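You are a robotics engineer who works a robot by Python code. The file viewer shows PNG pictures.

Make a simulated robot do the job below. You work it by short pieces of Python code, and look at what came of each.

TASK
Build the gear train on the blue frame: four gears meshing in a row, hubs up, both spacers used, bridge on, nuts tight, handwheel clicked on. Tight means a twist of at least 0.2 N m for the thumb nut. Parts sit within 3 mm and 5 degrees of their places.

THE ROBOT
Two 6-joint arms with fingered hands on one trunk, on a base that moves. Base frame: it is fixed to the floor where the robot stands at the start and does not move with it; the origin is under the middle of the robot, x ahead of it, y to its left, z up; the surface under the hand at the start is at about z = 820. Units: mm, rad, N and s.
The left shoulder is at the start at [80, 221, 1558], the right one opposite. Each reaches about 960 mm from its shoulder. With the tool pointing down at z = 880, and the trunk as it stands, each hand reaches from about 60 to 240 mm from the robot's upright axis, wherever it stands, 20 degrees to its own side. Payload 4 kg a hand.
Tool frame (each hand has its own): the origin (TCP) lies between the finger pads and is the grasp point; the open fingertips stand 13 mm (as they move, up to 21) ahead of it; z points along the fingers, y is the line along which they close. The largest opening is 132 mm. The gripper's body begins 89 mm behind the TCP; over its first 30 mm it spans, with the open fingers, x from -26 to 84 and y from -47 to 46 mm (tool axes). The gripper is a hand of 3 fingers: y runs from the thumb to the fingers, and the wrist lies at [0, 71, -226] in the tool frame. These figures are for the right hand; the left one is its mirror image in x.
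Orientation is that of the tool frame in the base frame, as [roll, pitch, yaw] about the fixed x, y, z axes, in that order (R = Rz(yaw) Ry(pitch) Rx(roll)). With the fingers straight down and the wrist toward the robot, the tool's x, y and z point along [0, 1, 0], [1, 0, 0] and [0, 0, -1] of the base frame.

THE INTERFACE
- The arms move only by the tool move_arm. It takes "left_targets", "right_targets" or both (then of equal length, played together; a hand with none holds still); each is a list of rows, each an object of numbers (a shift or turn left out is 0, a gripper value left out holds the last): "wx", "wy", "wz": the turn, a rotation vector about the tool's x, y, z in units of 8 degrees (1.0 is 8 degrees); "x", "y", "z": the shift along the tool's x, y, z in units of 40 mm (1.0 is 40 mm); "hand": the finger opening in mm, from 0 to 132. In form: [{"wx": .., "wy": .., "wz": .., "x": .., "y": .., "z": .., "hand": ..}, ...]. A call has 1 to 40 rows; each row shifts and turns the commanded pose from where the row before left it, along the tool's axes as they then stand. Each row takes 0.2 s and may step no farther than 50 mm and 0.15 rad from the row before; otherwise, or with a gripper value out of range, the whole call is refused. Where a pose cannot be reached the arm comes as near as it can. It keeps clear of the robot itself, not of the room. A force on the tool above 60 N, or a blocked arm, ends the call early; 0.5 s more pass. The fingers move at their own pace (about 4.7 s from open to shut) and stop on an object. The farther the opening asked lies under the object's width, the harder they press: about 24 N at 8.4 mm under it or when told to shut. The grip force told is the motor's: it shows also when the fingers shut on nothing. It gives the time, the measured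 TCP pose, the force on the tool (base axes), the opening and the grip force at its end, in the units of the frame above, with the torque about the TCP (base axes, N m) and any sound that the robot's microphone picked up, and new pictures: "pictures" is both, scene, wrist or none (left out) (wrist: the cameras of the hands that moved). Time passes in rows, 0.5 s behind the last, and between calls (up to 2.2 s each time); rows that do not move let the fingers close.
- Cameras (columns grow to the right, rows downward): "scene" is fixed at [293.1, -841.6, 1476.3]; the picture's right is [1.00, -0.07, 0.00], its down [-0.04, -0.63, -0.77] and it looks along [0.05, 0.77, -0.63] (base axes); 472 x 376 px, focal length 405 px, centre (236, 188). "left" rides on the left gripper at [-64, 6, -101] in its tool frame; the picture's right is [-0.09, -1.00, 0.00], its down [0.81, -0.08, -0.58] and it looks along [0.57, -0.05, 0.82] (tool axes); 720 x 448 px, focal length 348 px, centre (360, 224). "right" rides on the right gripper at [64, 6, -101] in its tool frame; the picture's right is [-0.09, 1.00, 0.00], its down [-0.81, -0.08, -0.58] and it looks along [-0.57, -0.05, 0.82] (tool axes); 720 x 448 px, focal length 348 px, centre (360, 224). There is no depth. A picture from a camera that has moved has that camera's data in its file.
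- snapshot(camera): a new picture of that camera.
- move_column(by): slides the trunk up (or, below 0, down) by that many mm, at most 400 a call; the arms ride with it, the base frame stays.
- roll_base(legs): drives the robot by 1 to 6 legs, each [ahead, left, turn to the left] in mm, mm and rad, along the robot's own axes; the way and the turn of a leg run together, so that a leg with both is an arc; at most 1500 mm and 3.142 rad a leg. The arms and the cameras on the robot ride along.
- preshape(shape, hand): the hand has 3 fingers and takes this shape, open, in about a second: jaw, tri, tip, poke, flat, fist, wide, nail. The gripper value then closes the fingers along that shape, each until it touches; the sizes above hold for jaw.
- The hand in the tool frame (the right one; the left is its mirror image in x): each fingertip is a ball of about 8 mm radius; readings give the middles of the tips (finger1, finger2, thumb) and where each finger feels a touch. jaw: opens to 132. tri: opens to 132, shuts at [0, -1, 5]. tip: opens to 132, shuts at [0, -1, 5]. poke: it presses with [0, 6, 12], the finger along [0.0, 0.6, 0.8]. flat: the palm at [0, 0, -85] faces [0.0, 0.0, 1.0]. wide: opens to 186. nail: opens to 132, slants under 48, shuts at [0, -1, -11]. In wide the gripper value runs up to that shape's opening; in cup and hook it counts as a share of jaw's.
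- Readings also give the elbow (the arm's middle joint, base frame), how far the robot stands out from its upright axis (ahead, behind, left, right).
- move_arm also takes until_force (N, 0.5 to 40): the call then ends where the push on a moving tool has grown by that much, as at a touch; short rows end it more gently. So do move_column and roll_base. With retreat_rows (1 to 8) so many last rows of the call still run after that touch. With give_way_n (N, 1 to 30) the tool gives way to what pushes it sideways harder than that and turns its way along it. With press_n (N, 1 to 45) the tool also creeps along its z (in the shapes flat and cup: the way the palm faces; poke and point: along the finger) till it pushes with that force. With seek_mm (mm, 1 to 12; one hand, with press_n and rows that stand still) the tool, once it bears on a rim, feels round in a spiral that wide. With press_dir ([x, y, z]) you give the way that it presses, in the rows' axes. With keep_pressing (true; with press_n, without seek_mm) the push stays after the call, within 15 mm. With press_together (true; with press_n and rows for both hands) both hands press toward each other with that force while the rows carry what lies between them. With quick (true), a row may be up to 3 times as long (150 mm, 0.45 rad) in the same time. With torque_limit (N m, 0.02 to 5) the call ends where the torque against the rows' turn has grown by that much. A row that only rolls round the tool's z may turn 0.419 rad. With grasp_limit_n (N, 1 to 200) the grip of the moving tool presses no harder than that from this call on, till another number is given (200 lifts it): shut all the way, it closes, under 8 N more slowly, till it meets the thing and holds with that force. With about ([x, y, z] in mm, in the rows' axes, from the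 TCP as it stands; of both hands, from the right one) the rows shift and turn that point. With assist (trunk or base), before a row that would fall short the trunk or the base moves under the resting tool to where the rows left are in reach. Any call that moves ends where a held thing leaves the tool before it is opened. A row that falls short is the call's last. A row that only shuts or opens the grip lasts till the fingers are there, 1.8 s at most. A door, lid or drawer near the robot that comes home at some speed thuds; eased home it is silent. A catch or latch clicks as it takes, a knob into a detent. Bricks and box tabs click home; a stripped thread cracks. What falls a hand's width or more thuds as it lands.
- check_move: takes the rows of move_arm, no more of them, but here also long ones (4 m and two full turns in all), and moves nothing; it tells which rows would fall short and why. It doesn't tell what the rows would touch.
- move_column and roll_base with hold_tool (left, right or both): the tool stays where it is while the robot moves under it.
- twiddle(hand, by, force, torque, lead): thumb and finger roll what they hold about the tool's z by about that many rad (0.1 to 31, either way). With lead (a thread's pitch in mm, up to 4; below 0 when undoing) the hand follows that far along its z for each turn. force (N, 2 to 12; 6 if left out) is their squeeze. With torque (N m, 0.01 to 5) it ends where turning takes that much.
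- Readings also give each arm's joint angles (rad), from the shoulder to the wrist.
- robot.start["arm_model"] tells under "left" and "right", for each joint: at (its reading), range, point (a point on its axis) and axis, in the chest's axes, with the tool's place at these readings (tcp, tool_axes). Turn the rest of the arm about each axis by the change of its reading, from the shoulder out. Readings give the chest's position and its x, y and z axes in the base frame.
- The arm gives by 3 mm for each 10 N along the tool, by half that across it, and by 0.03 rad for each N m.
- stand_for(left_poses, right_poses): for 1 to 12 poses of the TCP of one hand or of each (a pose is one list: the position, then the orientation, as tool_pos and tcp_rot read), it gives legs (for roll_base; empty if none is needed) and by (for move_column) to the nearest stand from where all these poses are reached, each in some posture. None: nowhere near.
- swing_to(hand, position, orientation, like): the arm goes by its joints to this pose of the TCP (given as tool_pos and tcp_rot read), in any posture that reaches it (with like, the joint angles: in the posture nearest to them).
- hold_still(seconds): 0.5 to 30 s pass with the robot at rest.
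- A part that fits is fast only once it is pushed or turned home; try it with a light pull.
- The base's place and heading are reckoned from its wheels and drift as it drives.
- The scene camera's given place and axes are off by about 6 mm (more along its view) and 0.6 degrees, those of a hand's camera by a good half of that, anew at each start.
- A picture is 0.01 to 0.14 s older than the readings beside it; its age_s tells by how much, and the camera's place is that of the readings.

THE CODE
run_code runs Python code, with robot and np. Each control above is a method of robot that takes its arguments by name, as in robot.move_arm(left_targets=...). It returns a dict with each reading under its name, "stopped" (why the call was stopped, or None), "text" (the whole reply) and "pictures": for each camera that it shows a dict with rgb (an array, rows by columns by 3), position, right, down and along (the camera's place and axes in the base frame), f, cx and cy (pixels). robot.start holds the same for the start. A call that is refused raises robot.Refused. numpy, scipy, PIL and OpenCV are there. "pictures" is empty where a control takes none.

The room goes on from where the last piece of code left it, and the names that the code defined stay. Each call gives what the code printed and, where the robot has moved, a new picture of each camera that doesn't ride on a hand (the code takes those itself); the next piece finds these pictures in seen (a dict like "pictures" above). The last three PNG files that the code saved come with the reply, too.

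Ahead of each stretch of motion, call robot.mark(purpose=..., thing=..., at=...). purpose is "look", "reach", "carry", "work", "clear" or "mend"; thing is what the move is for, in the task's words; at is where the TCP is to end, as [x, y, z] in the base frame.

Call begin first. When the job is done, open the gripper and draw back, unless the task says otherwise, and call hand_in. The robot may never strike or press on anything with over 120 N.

Request:
begin()

```text
The code runs in /workdir/runs/start0.
t: 0.0
left_tool_pos: [600.9, 221.0, 942.7]
left_tcp_rot: [-3.141, -0.001, 1.57]
left_force: [0.1, -0.4, -0.3]
left_ft_torque: [-0.01, 0.01, -0.01]
left_opening: 131.9
left_gripper_force: 0.0
left_shape: jaw
left_fingertips: [[-12.4, 74.2, 4.3], [11.6, 73.9, 5.1], [0.1, -74.9, 4.0]]
left_joint angles: [0.0, 0.675, 0.0, 0.651, 0.0, -2.023, 0.0]
left_elbow: [343.2, 221.3, 1290.5]
right_tool_pos: [600.8, -220.7, 942.1]
right_tcp_rot: [-3.141, 0.0, 1.572]
right_force: [0.3, 0.5, 0.0]
right_ft_torque: [-0.02, -0.02, 0.01]
right_opening: 131.9
right_gripper_force: 0.0
right_shape: jaw
right_fingertips: [[11.7, 73.5, 4.2], [-12.4, 73.9, 5.1], [-0.1, -75.4, 3.7]]
right_joint angles: [0.0, 0.677, 0.0, 0.651, 0.0, -2.023, 0.0]
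right_elbow: [344.7, -221.4, 1291.1]
trunk travel left (down, up): [-811.0, 29.0]
robot x, y, heading: [-0.6, 2.5, 0.003]
stands out: [726.0, 290.0, 293.0, 293.0]
chest position: [5.7, -0.8, 1557.9]
chest axes: [[1.0, 0.0, -0.0036], [0.0, 1.0, 0.0], [0.0036, 0.0, 1.0]]
at 0 s; pictures: scene
```

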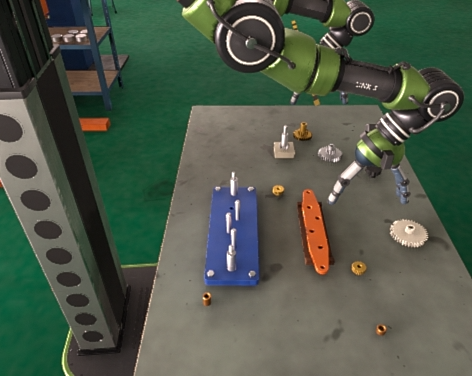

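```python
from PIL import Image
import json
print({k:v for k,v in robot.start.items() if k not in('pictures','text')})
P={}
for c in ['scene','left','right']:
    r=robot.snapshot(camera=c)
    p=r['pictures'][c]; P[c]=p
    print(c,{k:v for k,v in p.items() if k!='rgb'})
    im=Image.fromarray(p['rgb'])
    s=3 if c=='scene' else 2
    im.resize((im.width*s,im.height*s),Image.LANCZOS).save(c+'.png')
```

```text
{'stopped': None, 't': 0.0, 'left_tool_pos': [600.9, 221.0, 942.7], 'left_tcp_rot': [-3.141, -0.001, 1.57], 'left_force': [0.1, -0.4, -0.3], 'left_ft_torque': [-0.01, 0.01, -0.01], 'left_opening': 131.9, 'left_gripper_force': 0.0, 'left_shape': 'jaw', 'left_fingertips': [[-12.4, 74.2, 4.3], [11.6, 73.9, 5.1], [0.1, -74.9, 4.0]], 'left_joint angles': [0.0, 0.675, 0.0, 0.651, 0.0, -2.023, 0.0], 'left_elbow': [343.2, 221.3, 1290.5], 'right_tool_pos': [600.8, -220.7, 942.1], 'right_tcp_rot': [-3.141, 0.0, 1.572], 'right_force': [0.3, 0.5, 0.0], 'right_ft_torque': [-0.02, -0.02, 0.01], 'right_opening': 131.9, 'right_gripper_force': 0.0, 'right_shape': 'jaw', 'right_fingertips': [[11.7, 73.5, 4.2], [-12.4, 73.9, 5.1], [-0.1, -75.4, 3.7]], 'right_joint angles': [0.0, 0.677, 0.0, 0.651, 0.0, -2.023, 0.0], 'right_elbow': [344.7, -221.4, 1291.1], 'trunk travel left (down, up)': [-811.0, 29.0], 'robot x, y, heading': [-0.6, 2.5, 0.003], 'stands out': [726.0, 290.0, 293.0, 293.0], 'chest position': [5.7, -0.8, 1557.9], 'chest axes': [[1.0, 0.0, -0.0036], [0.0, 1.0, 0.0], [0.0036, 0.0, 1.0]], 'arm_model': {'left': {'at': [0.0, 0.67632, 0.0, 0.65066, 0.0, -2.02266, 0.0], 'range': [[-1.8675, 1.8675], [-1.15192, 2.16421], [0.0, 0.0], [0.03491, 2.56563], [-2.86234, 2.86234], [-2.00713, 2.00713], [-3.00197, 3.00197]], 'point': [[74.0, 220.8, 104.0], [74.4, 220.8, 0.4], [145.1, 220.8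, -87.1], [339.7, 220.8, -267.3], [436.9, 220.8, -330.3], [662.8, 220.8, -385.6], [618.1, 220.8, -439.5]], 'axis': [[-0.0036, 0.0, 1.0], [0.0, -1.0, 0.0], [0.0, 0.0, 0.0], [0.0, -1.0, 0.0], [-0.9713, 0.0, 0.238], [0.0, -1.0, -0.0001], [0.6382, 0.0, 0.7699]], 'slides': [False, False, False, False, False, False, False], 'tcp': [593.5, 220.8, -611.6], 'tool_axes': [[0.0001, 1.0, 0.0], [1.0, -0.0001, 0.0059], [0.0059, 0.0, -1.0]]}, 'right': {'at': [0.0, 0.67649, 0.0, 0.65136, 0.0, -2.02353, 0.0], 'range': [[-1.8675, 1.8675], [-1.15192, 2.16421], [0.0, 0.0], [0.03491, 2.56563], [-2.86234, 2.86234], [-2.00713, 2.00713], [-3.00197, 3.00197]], 'point': [[74.0, -220.8, 104.0], [74.4, -220.8, 0.4], [145.2, -220.8, -87.1], [339.7, -220.8, -267.3], [437.0, -220.8, -330.1], [663.0, -220.9, -385.3], [618.3, -220.9, -439.2]], 'axis': [[0.0036, 0.0, -1.0], [-0.0001, -1.0, 0.0], [0.0, 0.0, 0.0], [-0.0001, -1.0, 0.0], [0.9715, -0.0001, -0.2371], [0.0, -1.0, 0.0001], [-0.6382, 0.0, -0.7699]], 'slides': [False, False, False, False, False, False, False], 'tcp': [593.6, -220.9, -611.3], 'tool_axes': [[0.0, 1.0, -0.0001], [1.0, 0.0, 0.006], [0.006, -0.0001, -1.0]]}}}
scene {'position': array([ 293.1, -841.6, 1476.3]), 'right': array([ 0.9979, -0.0653,  0.    ]), 'down': array([-0.0413, -0.6315, -0.7743]), 'along': array([ 0.0505,  0.7726, -0.6328]), 'f': 405.3, 'cx': 236.0, 'cy': 188.0, 'age_s': 0.023}
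left {'position': array([ 607.2,  154.8, 1043.3]), 'right': array([-9.956e-01, -9.380e-02, -6.000e-04]), 'down': array([-0.0771,  0.8149,  0.5744]), 'along': array([-0.0534,  0.5719, -0.8186]), 'f': 347.7, 'cx': 360.0, 'cy': 224.0, 'age_s': 0.035}
right {'position': array([ 606.4, -155.6, 1044.7]), 'right': array([ 0.9957, -0.0922, -0.0015]), 'down': array([-0.0745, -0.8136,  0.5766]), 'along': array([-0.0544, -0.574 , -0.8171]), 'f': 347.7, 'cx': 360.0, 'cy': 224.0, 'age_s': 0.044}
at 0 s; pictures: scene.png, left.png, right.png
```

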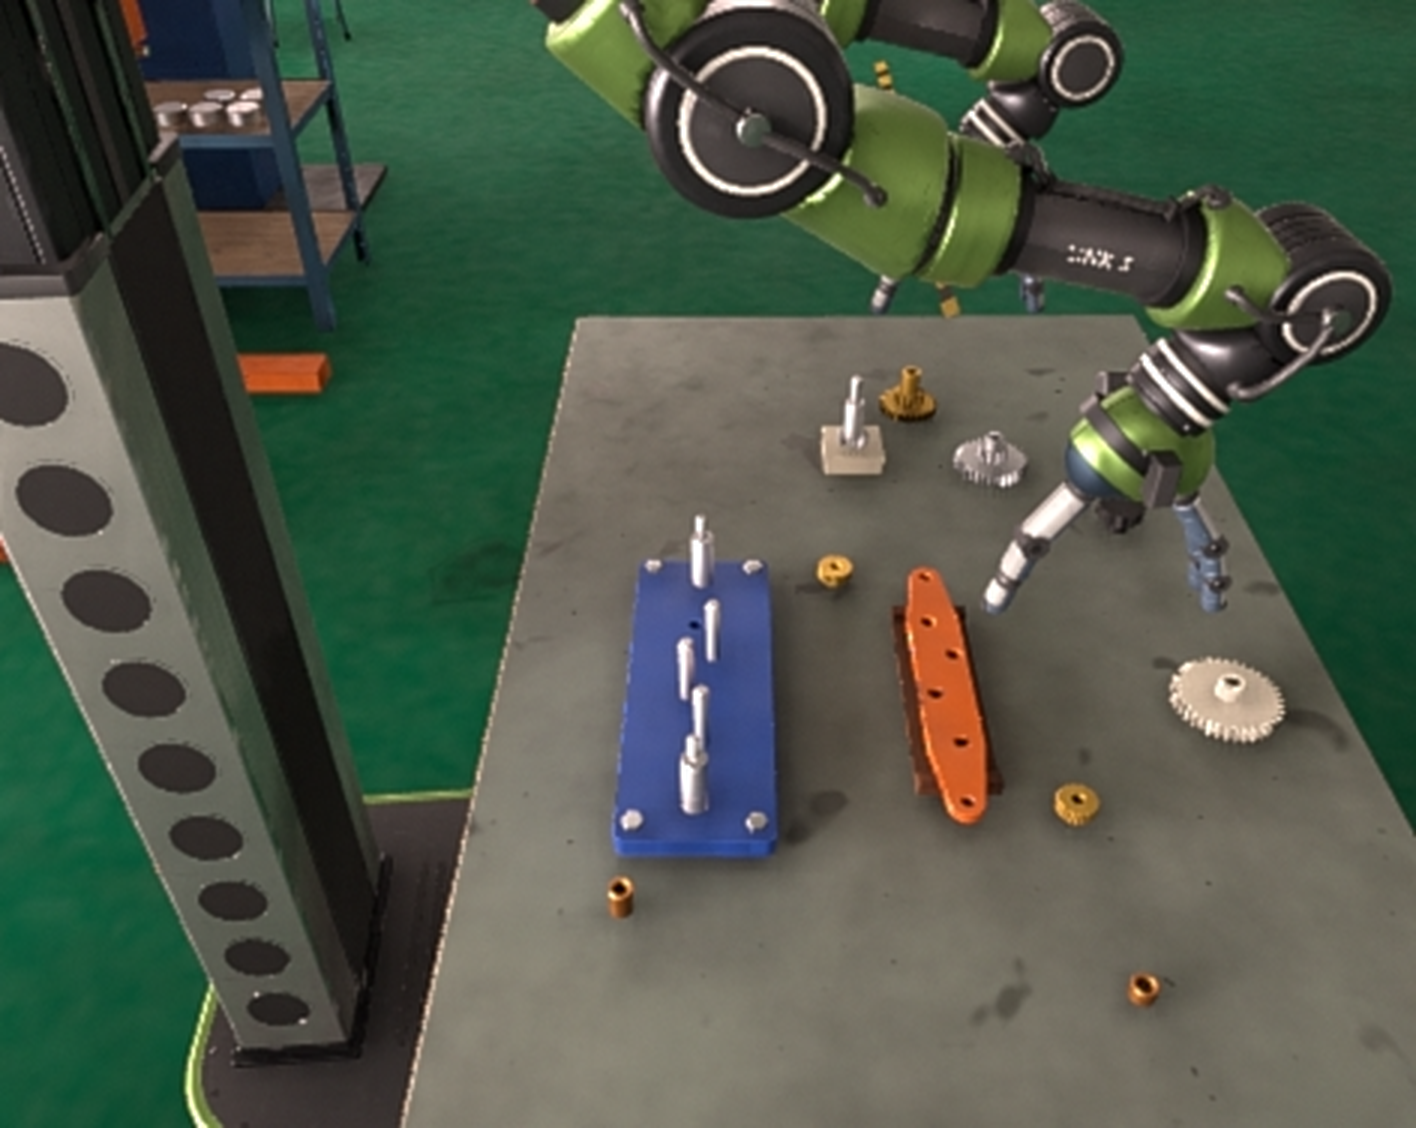

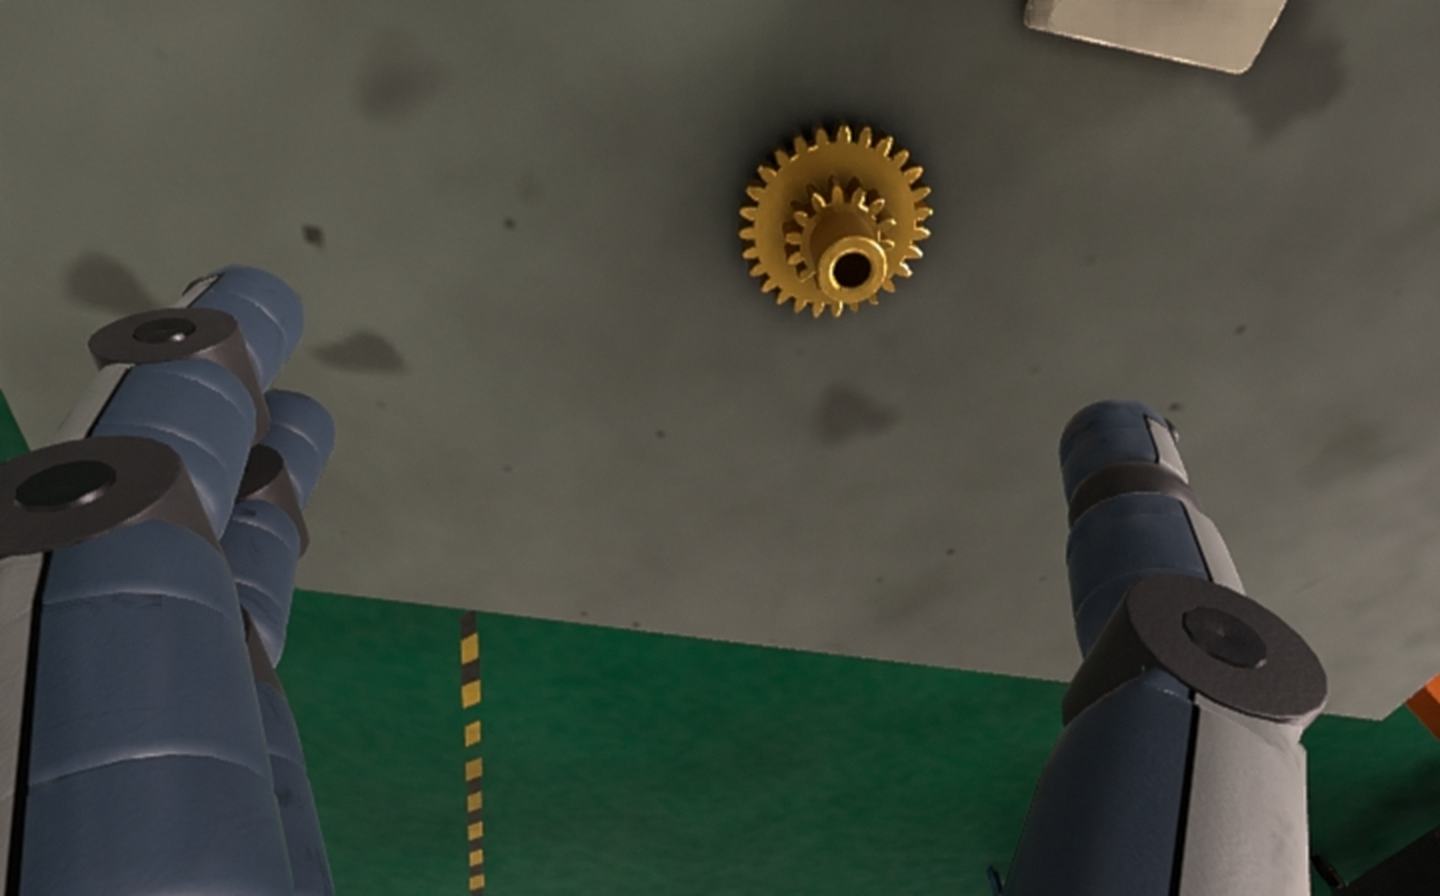

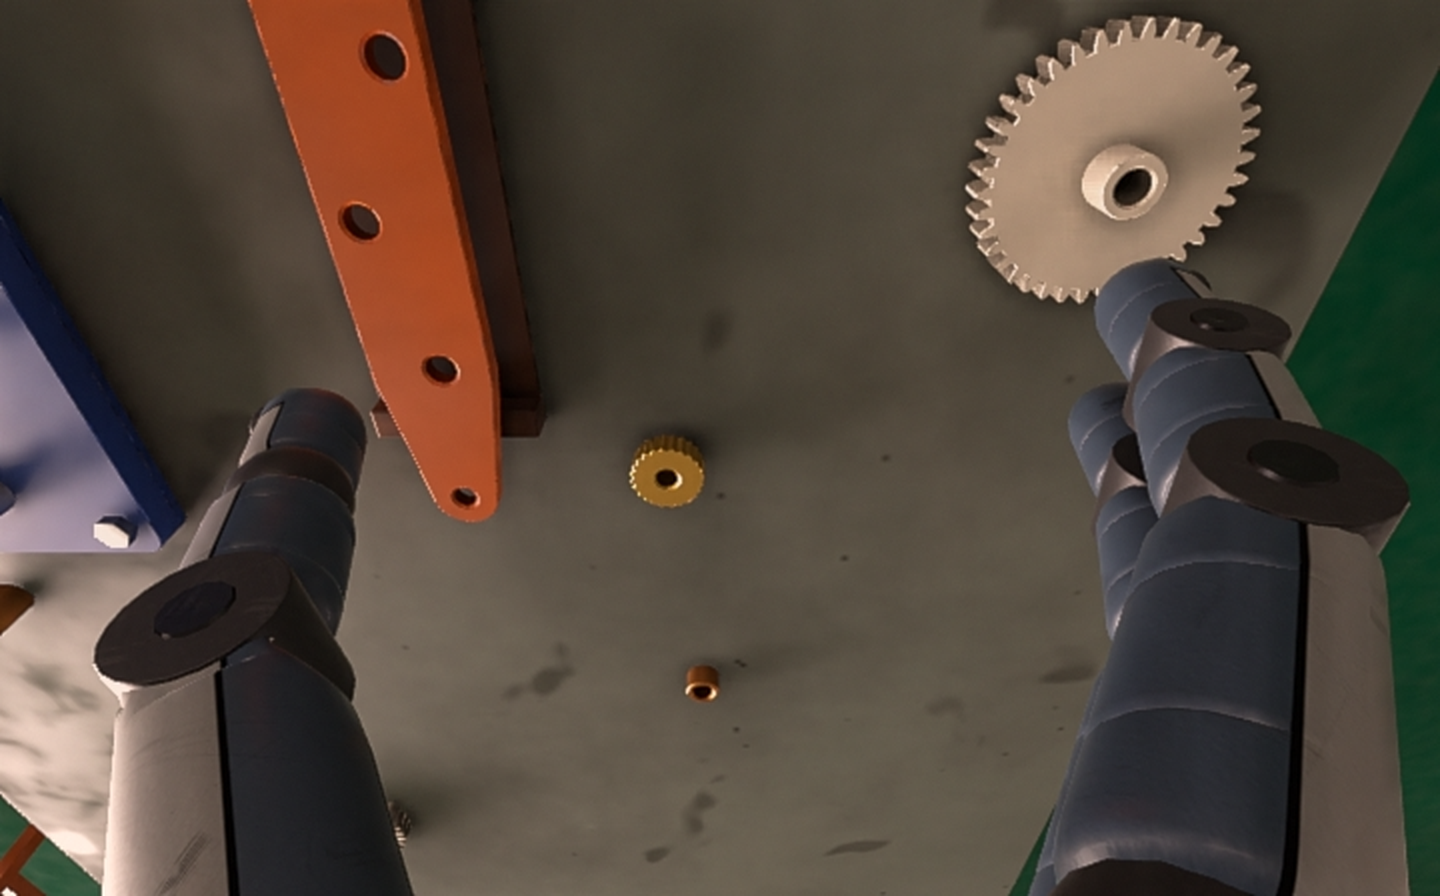

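```python
def ray(p,u,v):
    d=np.array(p['along'])+np.array(p['right'])*(u-p['cx'])/p['f']+np.array(p['down'])*(v-p['cy'])/p['f']
    return np.array(p['position'],float),d/np.linalg.norm(d)
def onz(p,u,v,z):
    o,d=ray(p,u,v); return o+d*(z-o[2])/d[2]
def proj(p,X):
    X=np.asarray(X,float)-p['position']; w=X@p['along']
    return np.stack([p['cx']+p['f']*(X@p['right'])/w,p['cy']+p['f']*(X@p['down'])/w],-1)
def tri(obs):
    A=np.zeros((3,3));b=np.zeros(3)
    for p,u,v in obs:
        o,d=ray(p,u,v);M=np.eye(3)-np.outer(d,d);A+=M;b+=M@o
    X=np.linalg.solve(A,b)
    return X,[np.round(proj(p,X)-[u,v],1) for p,u,v in obs]
def crop(p,u0,v0,u1,v1,s,name):
    im=Image.fromarray(p['rgb']).crop((u0,v0,u1,v1)).resize(((u1-u0)*s,(v1-v0)*s),Image.BICUBIC); im.save(name); return im
np.set_printoptions(precision=2,suppress=True)
S=P['scene']
for n,(u,v,z) in dict(brass=(908,405,825),silver=(990,465,828),white=(1228,700,828),block=(853,450,835),nut1=(834,570,832),nut2=(1076,802,832),sp1=(620,907,820),sp2=(1143,997,820),dark=(1120,515,830),
   f1=(640,563,835),f2=(768,563,835),f3=(776,838,835),f4=(614,838,835),hole=(694,625,835),postL=(701,583,835),s1=(712,658,835),s2=(686,696,835),s3=(700,745,835),postR=(694,806,835),b1=(924,577,845),b6=(967,802,845)).items():
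    print(n,onz(S,u/3,v/3,z))
R_=P['right'];L_=P['left']
print('far',onz(R_,200,412,825))
print('brass hub',tri([(S,911/3,370/3),(L_,852/2,270/2)]))
print('white hub',tri([(S,1232/3,682/3),(R_,1132/2,185/2)]))
print('nut2',tri([(S,1077/3,799/3),(R_,667/2,478/2)]))
print('sp2',tri([(S,1144/3,982/3),(R_,702/2,691/2)]))
print('b6',tri([(S,967/3,802/3),(R_,465/2,496/2)]))
print('b5',tri([(S,961/3,742/3),(R_,441/2,369/2)]))
print('b4',tri([(S,935/3,693/3),(R_,360/2,221/2)]))
print('b3',tri([(S,952/3,654/3),(R_,384/2,57/2)]))
crop(S,190,160,280,310,8,'a.png');crop(S,260,110,400,210,9,'b.png');crop(R_,150,370,260,448,10,'c.png')
```

```text
brass [562.72 193.08 825.  ]
silver [617.73  78.78 828.  ]
white [ 719.03 -234.18  828.  ]
block [491.57 101.71 835.  ]
nut1 [448.66 -69.68 832.  ]
nut2 [ 576.03 -324.73  832.  ]
sp1 [ 267.37 -379.63  820.  ]
sp2 [ 576.85 -462.83  820.  ]
dark [712.4   -8.02 830.  ]
f1 [287.75 -53.6  835.  ]
f2 [394.32 -60.58 835.  ]
f3 [ 370.16 -343.8   835.  ]
f4 [ 264.54 -336.89  835.  ]
hole [ 328.37 -133.44  835.  ]
postL [336.96 -82.75 835.  ]
s1 [ 339.94 -171.69  835.  ]
s2 [ 318.11 -210.71  835.  ]
s3 [ 325.49 -259.49  835.  ]
postR [ 318.19 -313.78  835.  ]
b1 [516.96 -98.86 845.  ]
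b6 [ 498.32 -330.45  845.  ]
far [ 365.7  -578.54  825.  ]
brass hub (array([565.78, 222.04, 850.24]), [array([-1. , -0.5]), array([-4.7, -3.6])])
white hub (array([ 723.76, -221.63,  833.06]), [array([-0.9,  0.3]), array([3.6, 0.5])])
nut2 (array([ 574.05, -320.1 ,  830.7 ]), [array([-2.1, -0.3]), array([5. , 1.5])])
sp2 (array([ 572.74, -457.92,  829.04]), [array([-2.4, -0.1]), array([3.7, 1.3])])
b6 (array([ 496.91, -319.  ,  834.82]), [array([-2.7, -1.1]), array([7.5, 1.7])])
b5 (array([ 505.48, -264.16,  834.2 ]), [array([-2.5, -1.2]), array([8.8, 2.5])])
b4 (array([ 497.68, -213.31,  833.79]), [array([-2.4, -1.5]), array([11.2,  4. ])])
b3 (array([ 520.08, -172.13,  833.02]), [array([-2.2, -1.4]), array([11.7,  5.7])])
at 0 s; pictures: a.png, b.png, c.png
```

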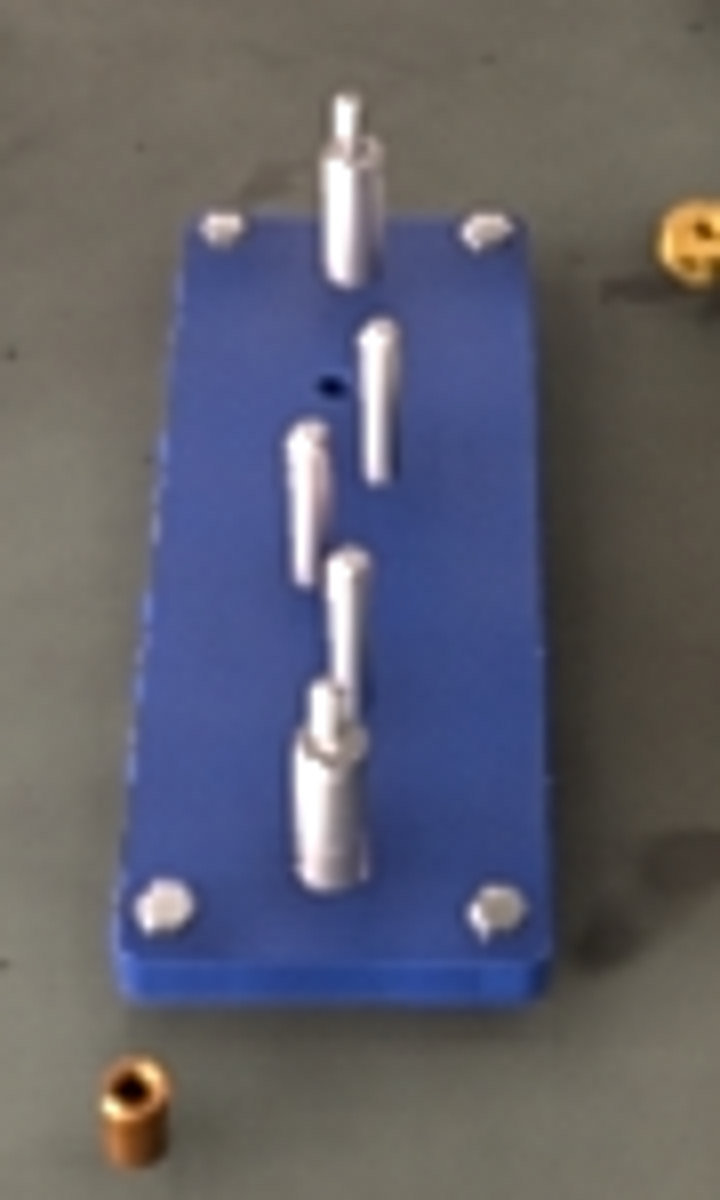

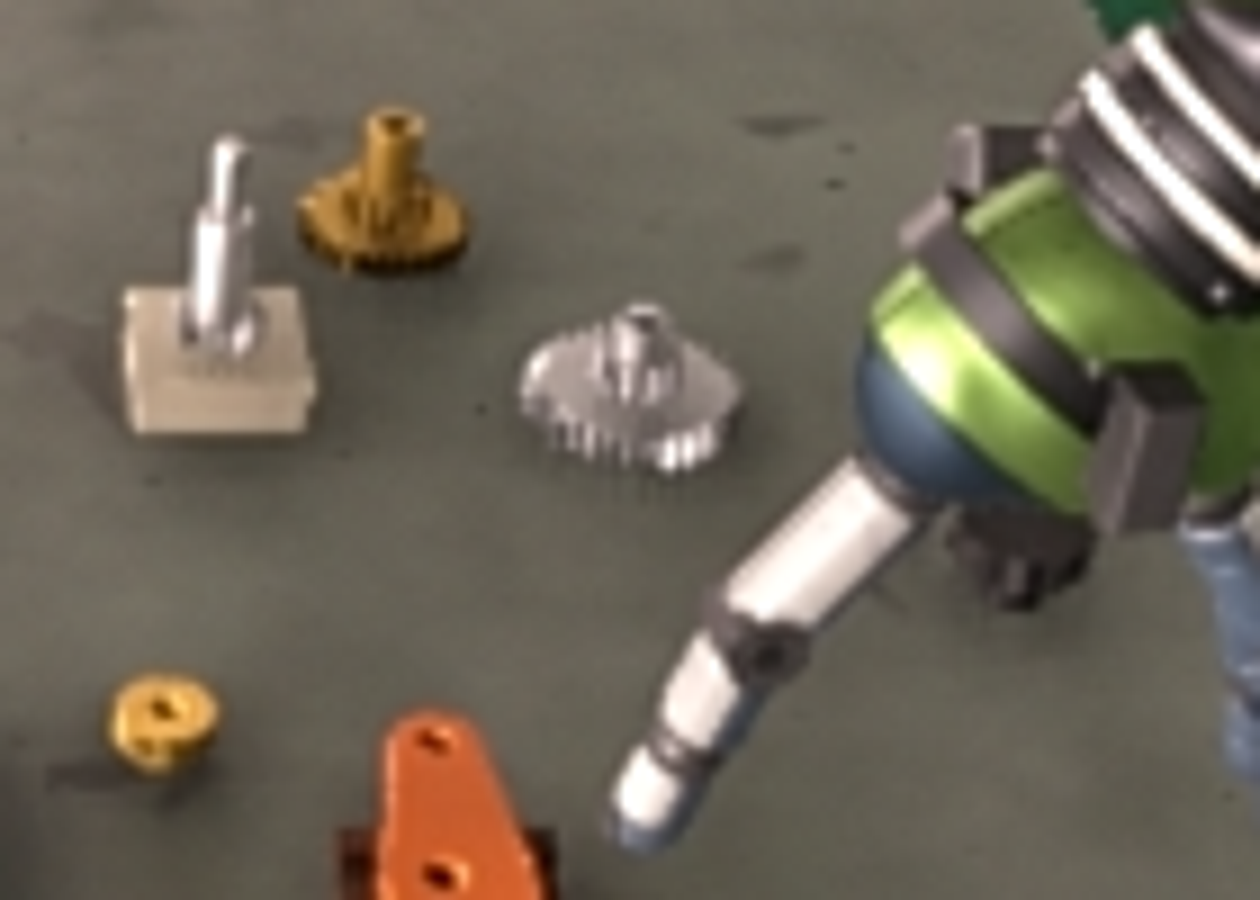

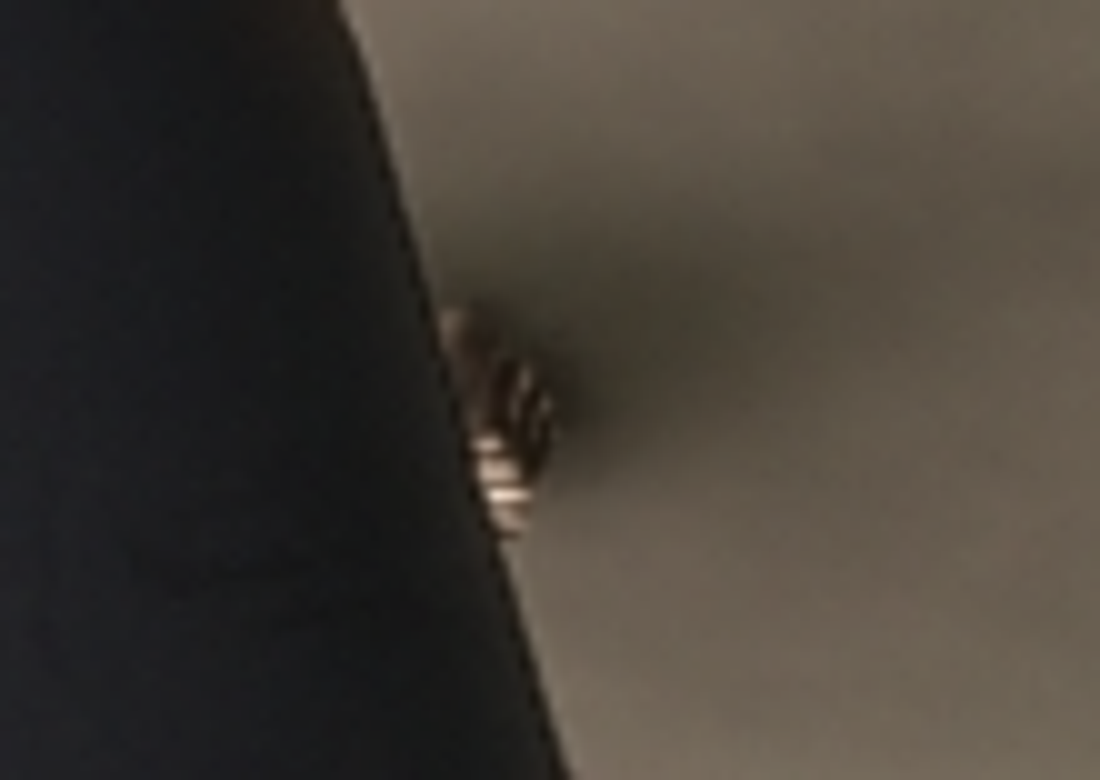

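```python
from scipy.spatial.transform import Rotation as Rot
from scipy.optimize import least_squares
AM=robot.start['arm_model']
def fk(h,q,full=False):
    m=AM[h];R=np.eye(3);t=np.zeros(3);pts=[]
    for i in range(7):
        a=np.array(m['axis'][i]);p=np.array(m['point'][i]);pts.append(R@p+t)
        if np.linalg.norm(a)<.5: continue
        Ri=Rot.from_rotvec(a/np.linalg.norm(a)*(q[i]-m['at'][i])).as_matrix()
        t=t+R@(p-Ri@p);R=R@Ri
    out=(R@np.array(m['tcp'])+t,R@np.array(m['tool_axes']).T)
    return out+(pts,) if full else out
CH=np.array(robot.start['chest position']);CA=np.array(robot.start['chest axes']).T
IDX=[0,1,3,4,5,6]
def ik(h,pos,R,q0,dz=0):
    pc=CA.T@(np.array(pos)-CH-[0,0,dz]);Rc=CA.T@R
    def f(x):
        q=np.zeros(7);q[IDX]=x;p,Rr=fk(h,q)
        return np.r_[(p-pc)/200,Rot.from_matrix(Rr@Rc.T).as_rotvec()]
    s=least_squares(f,np.array(q0)[IDX],method='lm',max_nfev=200)
    q=np.zeros(7);q[IDX]=s.x
    rg=np.array(AM[h]['range'])[IDX]
    marg=np.minimum(s.x-rg[:,0],rg[:,1]-s.x)
    return q,np.linalg.norm(s.fun),marg.min()
def Rdown(phi):
    # phi (deg): azimuth of tool y (thumb->fingers) in base
    c,s=np.cos(np.radians(phi)),np.sin(np.radians(phi))
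    y=np.array([c,s,0]);z=np.array([0,0,-1.]);return np.stack([np.cross(y,z),y,z],1)
print(Rdown(0))
q00=np.array(robot.start['right_joint angles'])
for dz in (-100,-200):
  print('dz',dz)
  for h,n,pos in [('right','s2',(320,-205,845)),('right','s2hi',(320,-205,940)),('right','sp1',(267,-375,830)),('right','sp2',(575,-458,828)),('right','white',(723,-222,835)),('right','bridge',(505,-205,835)),('left','s1',(340,-165,870)),('left','s1hi',(340,-165,940)),('left','brass',(565,220,850)),('left','hw',(712,0,840))]:
    line=''
    for sg in (-1,1):
        q=q00.copy();res=[]
        for phi in range(0,sg*241,sg*30):
            q1,e,m=ik(h,pos,Rdown(phi),q,dz)
            if e<1e-3:q=q1
            res.append('%d:%s'%(phi,'%.2f'%m if e<1e-3 else 'X'))
        line+=' '.join(res[::-1] if sg<0 else res[1:])+' '
    print(h,n,line)
crop(L_,355,50,480,175,8,'a.png');crop(R_,470,0,640,165,7,'b.png')
```

```text
[[-0.  1.  0.]
 [ 1.  0.  0.]
 [ 0.  0. -1.]]
dz -100
right s2 -240:-1.58 -210:-1.09 -180:-0.27 -150:0.48 -120:0.52 -90:0.26 -60:-0.04 -30:-0.25 0:-0.34 30:-0.28 60:-0.10 90:0.18 120:0.52 150:0.49 180:-0.01 210:-0.91 240:-1.46 
right s2hi -240:-1.40 -210:-0.94 -180:-0.25 -150:0.20 -120:0.25 -90:0.05 -60:-0.26 -30:-0.50 0:-0.62 30:-0.55 60:-0.33 90:-0.04 120:0.27 150:0.21 180:-0.03 210:-0.78 240:-1.29 
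right sp1 -240:-0.79 -210:0.18 -180:0.54 -150:0.49 -120:0.15 -90:-0.10 -60:-0.26 -30:-0.29 0:-0.18 30:0.05 60:0.36 90:0.56 120:0.51 150:-0.46 180:-1.22 210:-1.67 240:-2.04 
right sp2 -240:-0.99 -210:-0.26 -180:0.52 -150:0.82 -120:0.54 -90:0.34 -60:X -30:X 0:X 30:0.33 60:0.46 90:0.73 120:0.71 150:-0.02 180:-0.79 210:-1.39 240:-1.86 
right white -240:X -210:-0.24 -180:-0.35 -150:-0.24 -120:X -90:X -60:X -30:X 0:X 30:X 60:X 90:X 120:X 150:-0.24 180:-0.35 210:-0.24 240:X 
right bridge -240:-1.43 -210:-0.91 -180:-0.20 -150:0.54 -120:0.66 -90:0.34 -60:0.06 -30:-0.14 0:-0.21 30:-0.16 60:0.02 90:0.29 120:0.61 150:0.63 180:-0.08 210:-0.82 240:-1.36 
left s1 -240:-0.24 -210:0.45 -180:0.62 -150:0.31 -120:0.03 -90:-0.17 -60:-0.26 -30:-0.21 0:-0.03 30:0.23 60:0.54 90:0.61 120:-0.04 150:-0.73 180:-1.27 210:-1.71 240:-2.14 
left s1hi -240:-0.22 -210:0.38 -180:0.46 -150:0.16 -120:-0.13 -90:-0.36 -60:-0.46 -30:-0.40 0:-0.20 30:0.08 60:0.38 90:0.52 120:-0.06 150:-0.66 180:-1.16 210:-1.58 240:-2.00 
left brass -240:-1.38 -210:-0.84 -180:-0.14 -150:0.56 -120:0.65 -90:0.34 -60:0.08 -30:-0.09 0:-0.15 30:-0.09 60:0.08 90:0.34 120:0.65 150:0.56 180:-0.14 210:-0.84 240:-1.38 
left hw -240:X -210:-0.53 -180:0.31 -150:X -120:X -90:X -60:X -30:X 0:X 30:X 60:X 90:X 120:X 150:-0.04 180:-0.97 210:X 240:X 
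dz -200
right s2 -240:-1.39 -210:-0.93 -180:-0.25 -150:0.19 -120:0.24 -90:0.04 -60:-0.27 -30:-0.51 0:-0.63 30:-0.56 60:-0.34 90:-0.05 120:0.26 150:0.20 180:-0.03 210:-0.78 240:-1.28 
right s2hi -240:-1.16 -210:-0.77 -180:-0.22 -150:-0.05 -120:0.02 -90:-0.19 -60:-0.48 -30:-0.75 0:-0.93 30:-0.82 60:-0.56 90:-0.27 120:0.04 150:-0.03 180:-0.06 210:-0.64 240:-1.07 
right sp1 -240:-0.67 -210:0.11 -180:0.25 -150:0.26 -120:-0.07 -90:-0.35 -60:-0.54 -30:-0.58 0:-0.44 30:-0.19 60:0.13 90:0.27 120:0.22 150:-0.39 180:-1.05 210:-1.48 240:-1.84 
right sp2 -240:-0.84 -210:-0.24 -180:0.39 -150:0.58 -120:0.29 -90:0.03 -60:-0.15 -30:-0.22 0:-0.18 30:-0.03 60:0.21 90:0.49 120:0.56 150:-0.04 180:-0.67 210:-1.20 240:-1.65 
right white -240:-8.24 -210:-8.08 -180:-0.75 -150:-0.69 -120:-0.51 -90:-0.14 -60:X -30:X 0:X 30:X 60:X 90:-0.14 120:-0.51 150:-0.69 180:-0.75 210:-1.79 240:-1.96 
right bridge -240:-1.25 -210:-0.78 -180:-0.19 -150:0.42 -120:0.43 -90:0.12 -60:-0.17 -30:-0.40 0:-0.51 30:-0.43 60:-0.21 90:0.07 120:0.38 150:0.50 180:-0.09 210:-0.70 240:-1.19 
left s1 -240:-0.22 -210:0.35 -180:0.39 -150:0.10 -120:-0.19 -90:-0.43 -60:-0.54 -30:-0.47 0:-0.26 30:0.02 60:0.32 90:0.49 120:-0.06 150:-0.63 180:-1.11 210:-1.52 240:-1.94 
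left s1hi -240:-0.21 -210:0.28 -180:0.23 -150:-0.04 -120:-0.32 -90:-0.58 -60:-0.72 -30:-0.63 0:-0.39 30:-0.11 60:0.17 90:0.39 120:-0.07 150:-0.56 180:-0.99 210:-1.38 240:-1.77 
left brass -240:-1.21 -210:-0.72 -180:-0.14 -150:0.44 -120:0.42 -90:0.12 -60:-0.16 -30:-0.37 0:-0.46 30:-0.37 60:-0.16 90:0.12 120:0.42 150:0.44 180:-0.14 210:-0.72 240:-1.21 
left hw -240:-0.47 -210:-0.60 -180:-0.58 -150:-0.41 -120:X -90:X -60:X -30:X 0:X 30:X 60:X 90:0.49 120:0.77 150:0.12 180:-0.59 210:-1.22 240:X
at 0 s; pictures: a.png, b.png
```

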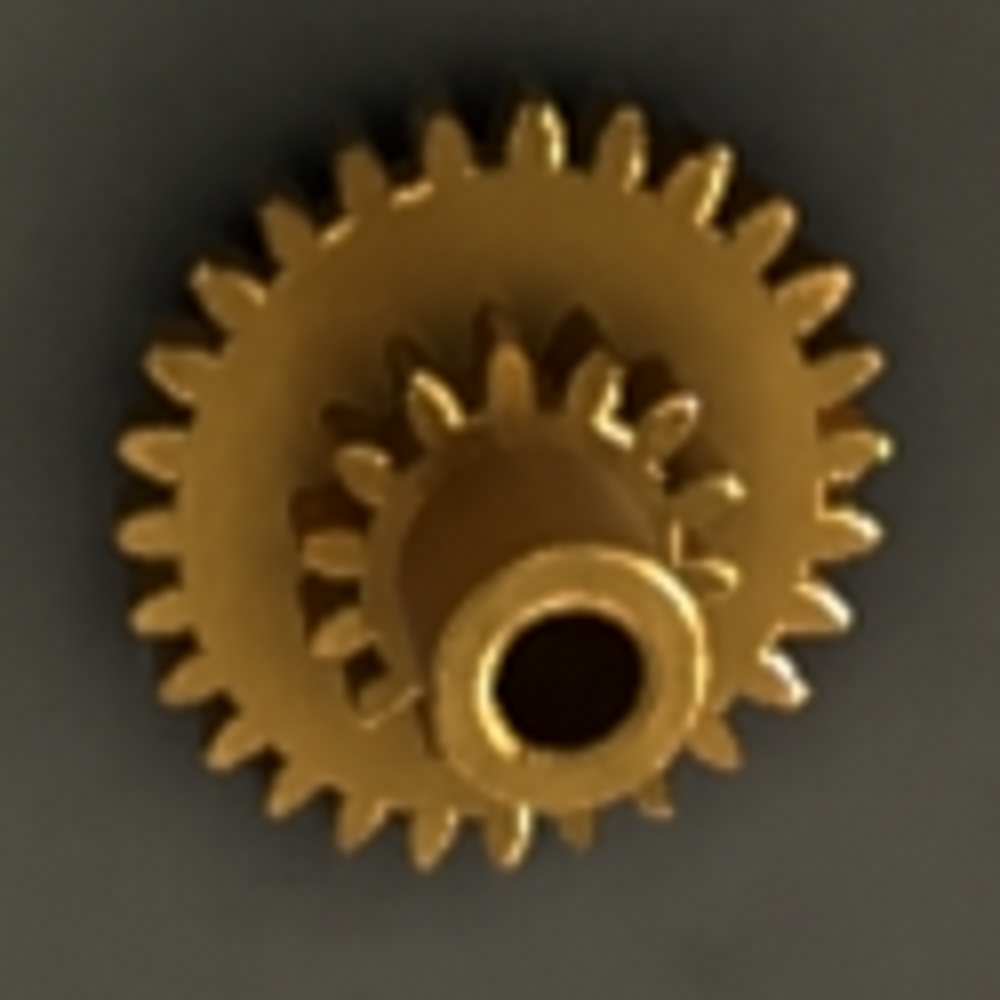

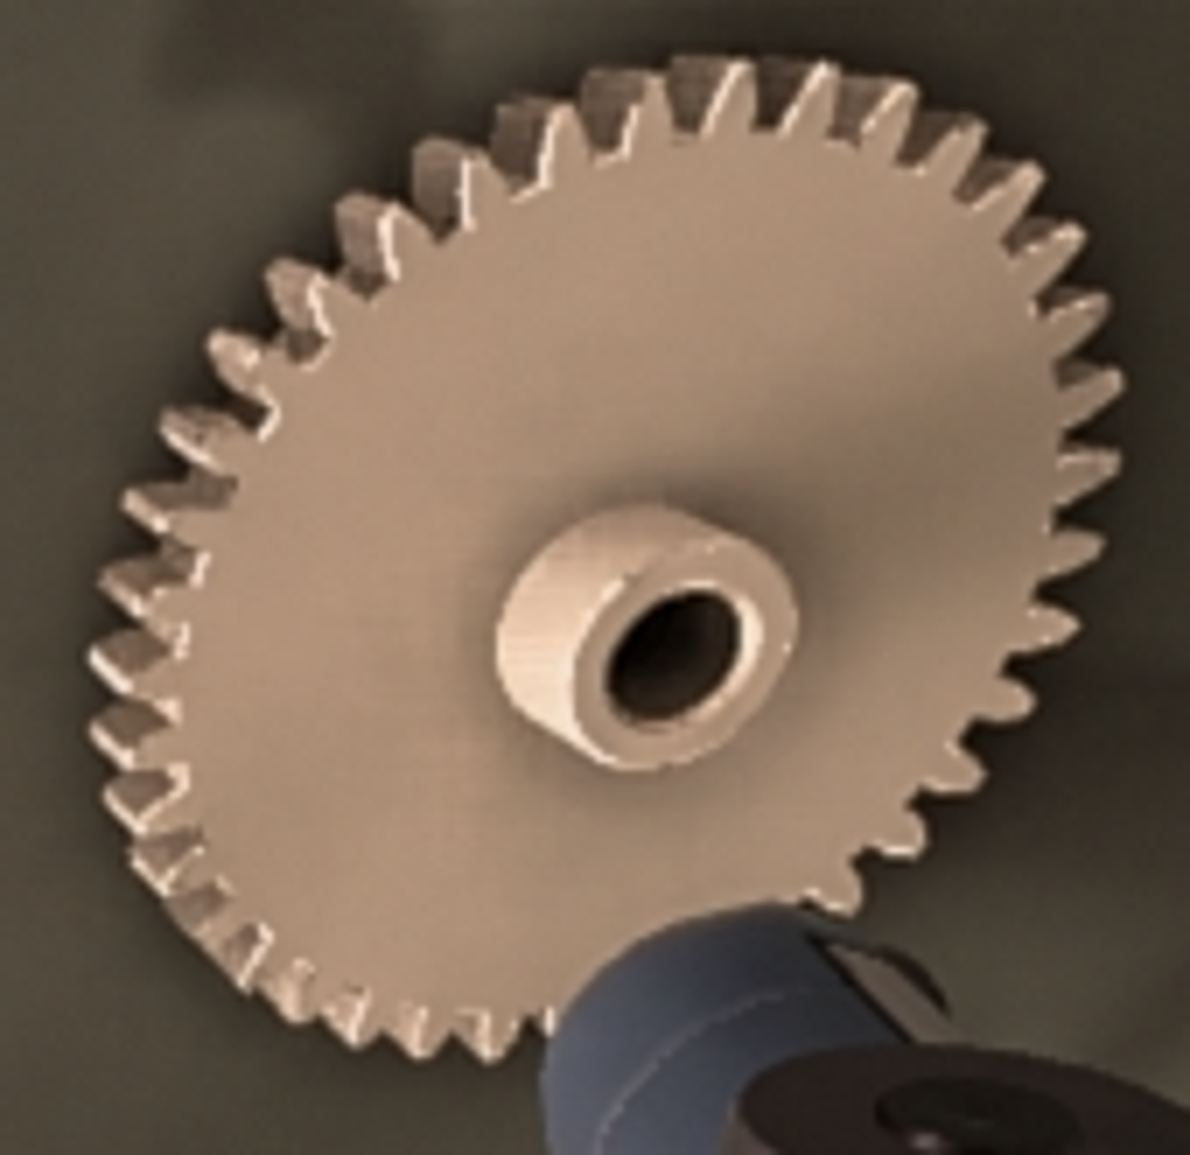

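```python
import cv2
def ikb(h,pos,R,q0,dz=0):
    pc=CA.T@(np.array(pos)-CH-[0,0,dz]);Rc=CA.T@R
    def f(x):
        q=np.zeros(7);q[IDX]=x;p,Rr=fk(h,q)
        return np.r_[(p-pc)/200,Rot.from_matrix(Rr@Rc.T).as_rotvec()]
    x0=np.array(q0)[IDX].copy();x0[2]=max(x0[2],0.3)
    s=least_squares(f,x0,bounds=([-9,-9,0.0,-9,-9,-9],[9,9,9,9,0.0,9]),max_nfev=40)
    q=np.zeros(7);q[IDX]=s.x
    rg=np.array(AM[h]['range'])[IDX]
    marg=np.minimum(s.x-rg[:,0],rg[:,1]-s.x)
    return q,np.linalg.norm(s.fun),marg.min()
def guess(h,pos,phi):
    az=np.arctan2(pos[1]-(221 if h=='left' else -221),pos[0]-80)
    rel=np.radians(phi)-az
    q=np.array([az if h=='left' else -az,0.3,0,0.9,0,-1.4,0.]);q[6]=rel*0.95;q[4]=-0.6*np.sin(rel)
    return q
q,e,m=ik('right',(320,-205,845),Rdown(90),q00,-100);print(q)
def table(items,dzs,phis=range(-165,181,15)):
    for h,n,pos in items:
        for dz in dzs:
            ok=[]
            for phi in phis:
                q,e,m=ikb(h,pos,Rdown(phi),guess(h,pos,phi),dz)
                if e<1e-3 and m>0.02: ok.append(phi)
            rs=[];
            for a in ok:
                if rs and a-rs[-1][1]==phis.step: rs[-1][1]=a
                else: rs.append([a,a])
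            print(h,n,dz,rs)
table([('right','s2',(320,-205,845)),('right','s2hi',(320,-205,930)),('right','sp1',(267,-375,830)),('right','sp2',(575,-458,828)),('right','white',(723,-222,835)),('right','bridge',(505,-205,835)),('right','far',(350,-580,835)),('left','s1',(340,-165,870)),('left','s1hi',(340,-165,940)),('left','brass',(565,220,850)),('left','silver',(618,80,840)),('left','hw',(712,0,840))],[0,-50,-100,-150,-200])
def rect(p,c,z,half,s=10):
    # top view: picture up = +x, picture left = +y
    hx,hy=(half,half) if np.isscalar(half) else half
    X,Y=np.meshgrid(c[0]+hx-(np.arange(int(2*hx*s))+.5)/s,c[1]+hy-(np.arange(int(2*hy*s))+.5)/s,indexing='ij')
    uv=proj(p,np.stack([X,Y,np.full_like(X,z)],-1)).astype(np.float32)-0.5
    return cv2.remap(p['rgb'],uv[...,0],uv[...,1],cv2.INTER_CUBIC)
cb=onz(L_,355+505/8,50+485/8,826);cw=onz(R_,470+625/7,590/7,826);print(cb,cw)
Image.fromarray(rect(L_,cb,826,45)).save('a.png');Image.fromarray(rect(R_,cw,826,50)).save('b.png')
```

```text
[-0.35 -0.34  0.    1.96 -0.68 -1.83 -1.33]
right s2 0 [[-90, -30], [45, 90]]
right s2 -50 [[-90, -60], [60, 90]]
right s2 -100 [[-90, -75], [75, 90]]
right s2 -150 [[-90, -90], [90, 90]]
right s2 -200 [[-90, -90]]
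right s2hi 0 [[-90, -75], [75, 90]]
right s2hi -50 [[-90, -75], [90, 90]]
right s2hi -100 [[-90, -90]]
right s2hi -150 []
right s2hi -200 []
right sp1 0 [[-135, -60], [-15, 60], [150, 180]]
right sp1 -50 [[-135, -90], [15, 60], [150, 180]]
right sp1 -100 [[-135, -120], [30, 60], [150, 180]]
right sp1 -150 [[-135, -120], [45, 60], [150, 180]]
right sp1 -200 [[-135, -135], [60, 60], [150, 180]]
right sp2 0 [[165, 180]]
right sp2 -50 [[-120, -120], [60, 60], [165, 180]]
right sp2 -100 [[-120, -75], [30, 60], [165, 180]]
right sp2 -150 [[-120, -60], [15, 60], [165, 180]]
right sp2 -200 [[-120, -90], [45, 60], [165, 180]]
right white 0 []
right white -50 []
right white -100 []
right white -150 []
right white -200 [[-90, -90], [90, 90]]
right bridge 0 [[-90, 90]]
right bridge -50 [[-90, -30], [45, 90]]
right bridge -100 [[-90, -60], [60, 90]]
right bridge -150 [[-90, -75], [75, 90]]
right bridge -200 [[-90, -90], [90, 90]]
right far 0 [[-150, 45], [135, 180]]
right far -50 [[-150, -75], [-30, 45], [135, 180]]
right far -100 [[-150, -120], [15, 45], [135, 180]]
right far -150 [[-150, -135], [30, 45], [135, 180]]
right far -200 [[-150, -135], [30, 45], [135, 180]]
left s1 0 [[-165, 105]]
left s1 -50 [[-165, -105], [0, 105]]
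left s1 -100 [[-165, -120], [15, 105]]
left s1 -150 [[-165, -135], [30, 105]]
left s1 -200 [[-165, -150], [30, 105]]
left s1hi 0 [[-165, -120], [0, 105]]
left s1hi -50 [[-165, -135], [15, 105]]
left s1hi -100 [[-165, -150], [30, 105]]
left s1hi -150 [[-165, -150], [45, 105]]
left s1hi -200 [[-165, -165], [45, 105]]
left brass 0 [[-165, -60], [60, 165]]
left brass -50 [[-165, 165]]
left brass -100 [[-165, -60], [60, 165]]
left brass -150 [[-165, -75], [75, 165]]
left brass -200 [[-165, -90], [90, 165]]
left silver 0 [[-165, -135], [105, 150]]
left silver -50 [[-165, -105], [75, 150]]
left silver -100 [[-165, -75], [45, 150]]
left silver -150 [[-165, -60], [30, 150]]
left silver -200 [[-165, -90], [60, 150]]
left hw 0 []
left hw -50 []
left hw -100 [[150, 150]]
left hw -150 [[-165, -150], [105, 150]]
left hw -200 [[-165, -135], [90, 150]]
[565.15 217.55 826.  ] [ 720.21 -218.09  826.  ]
at 0 s; pictures: a.png, b.png
```

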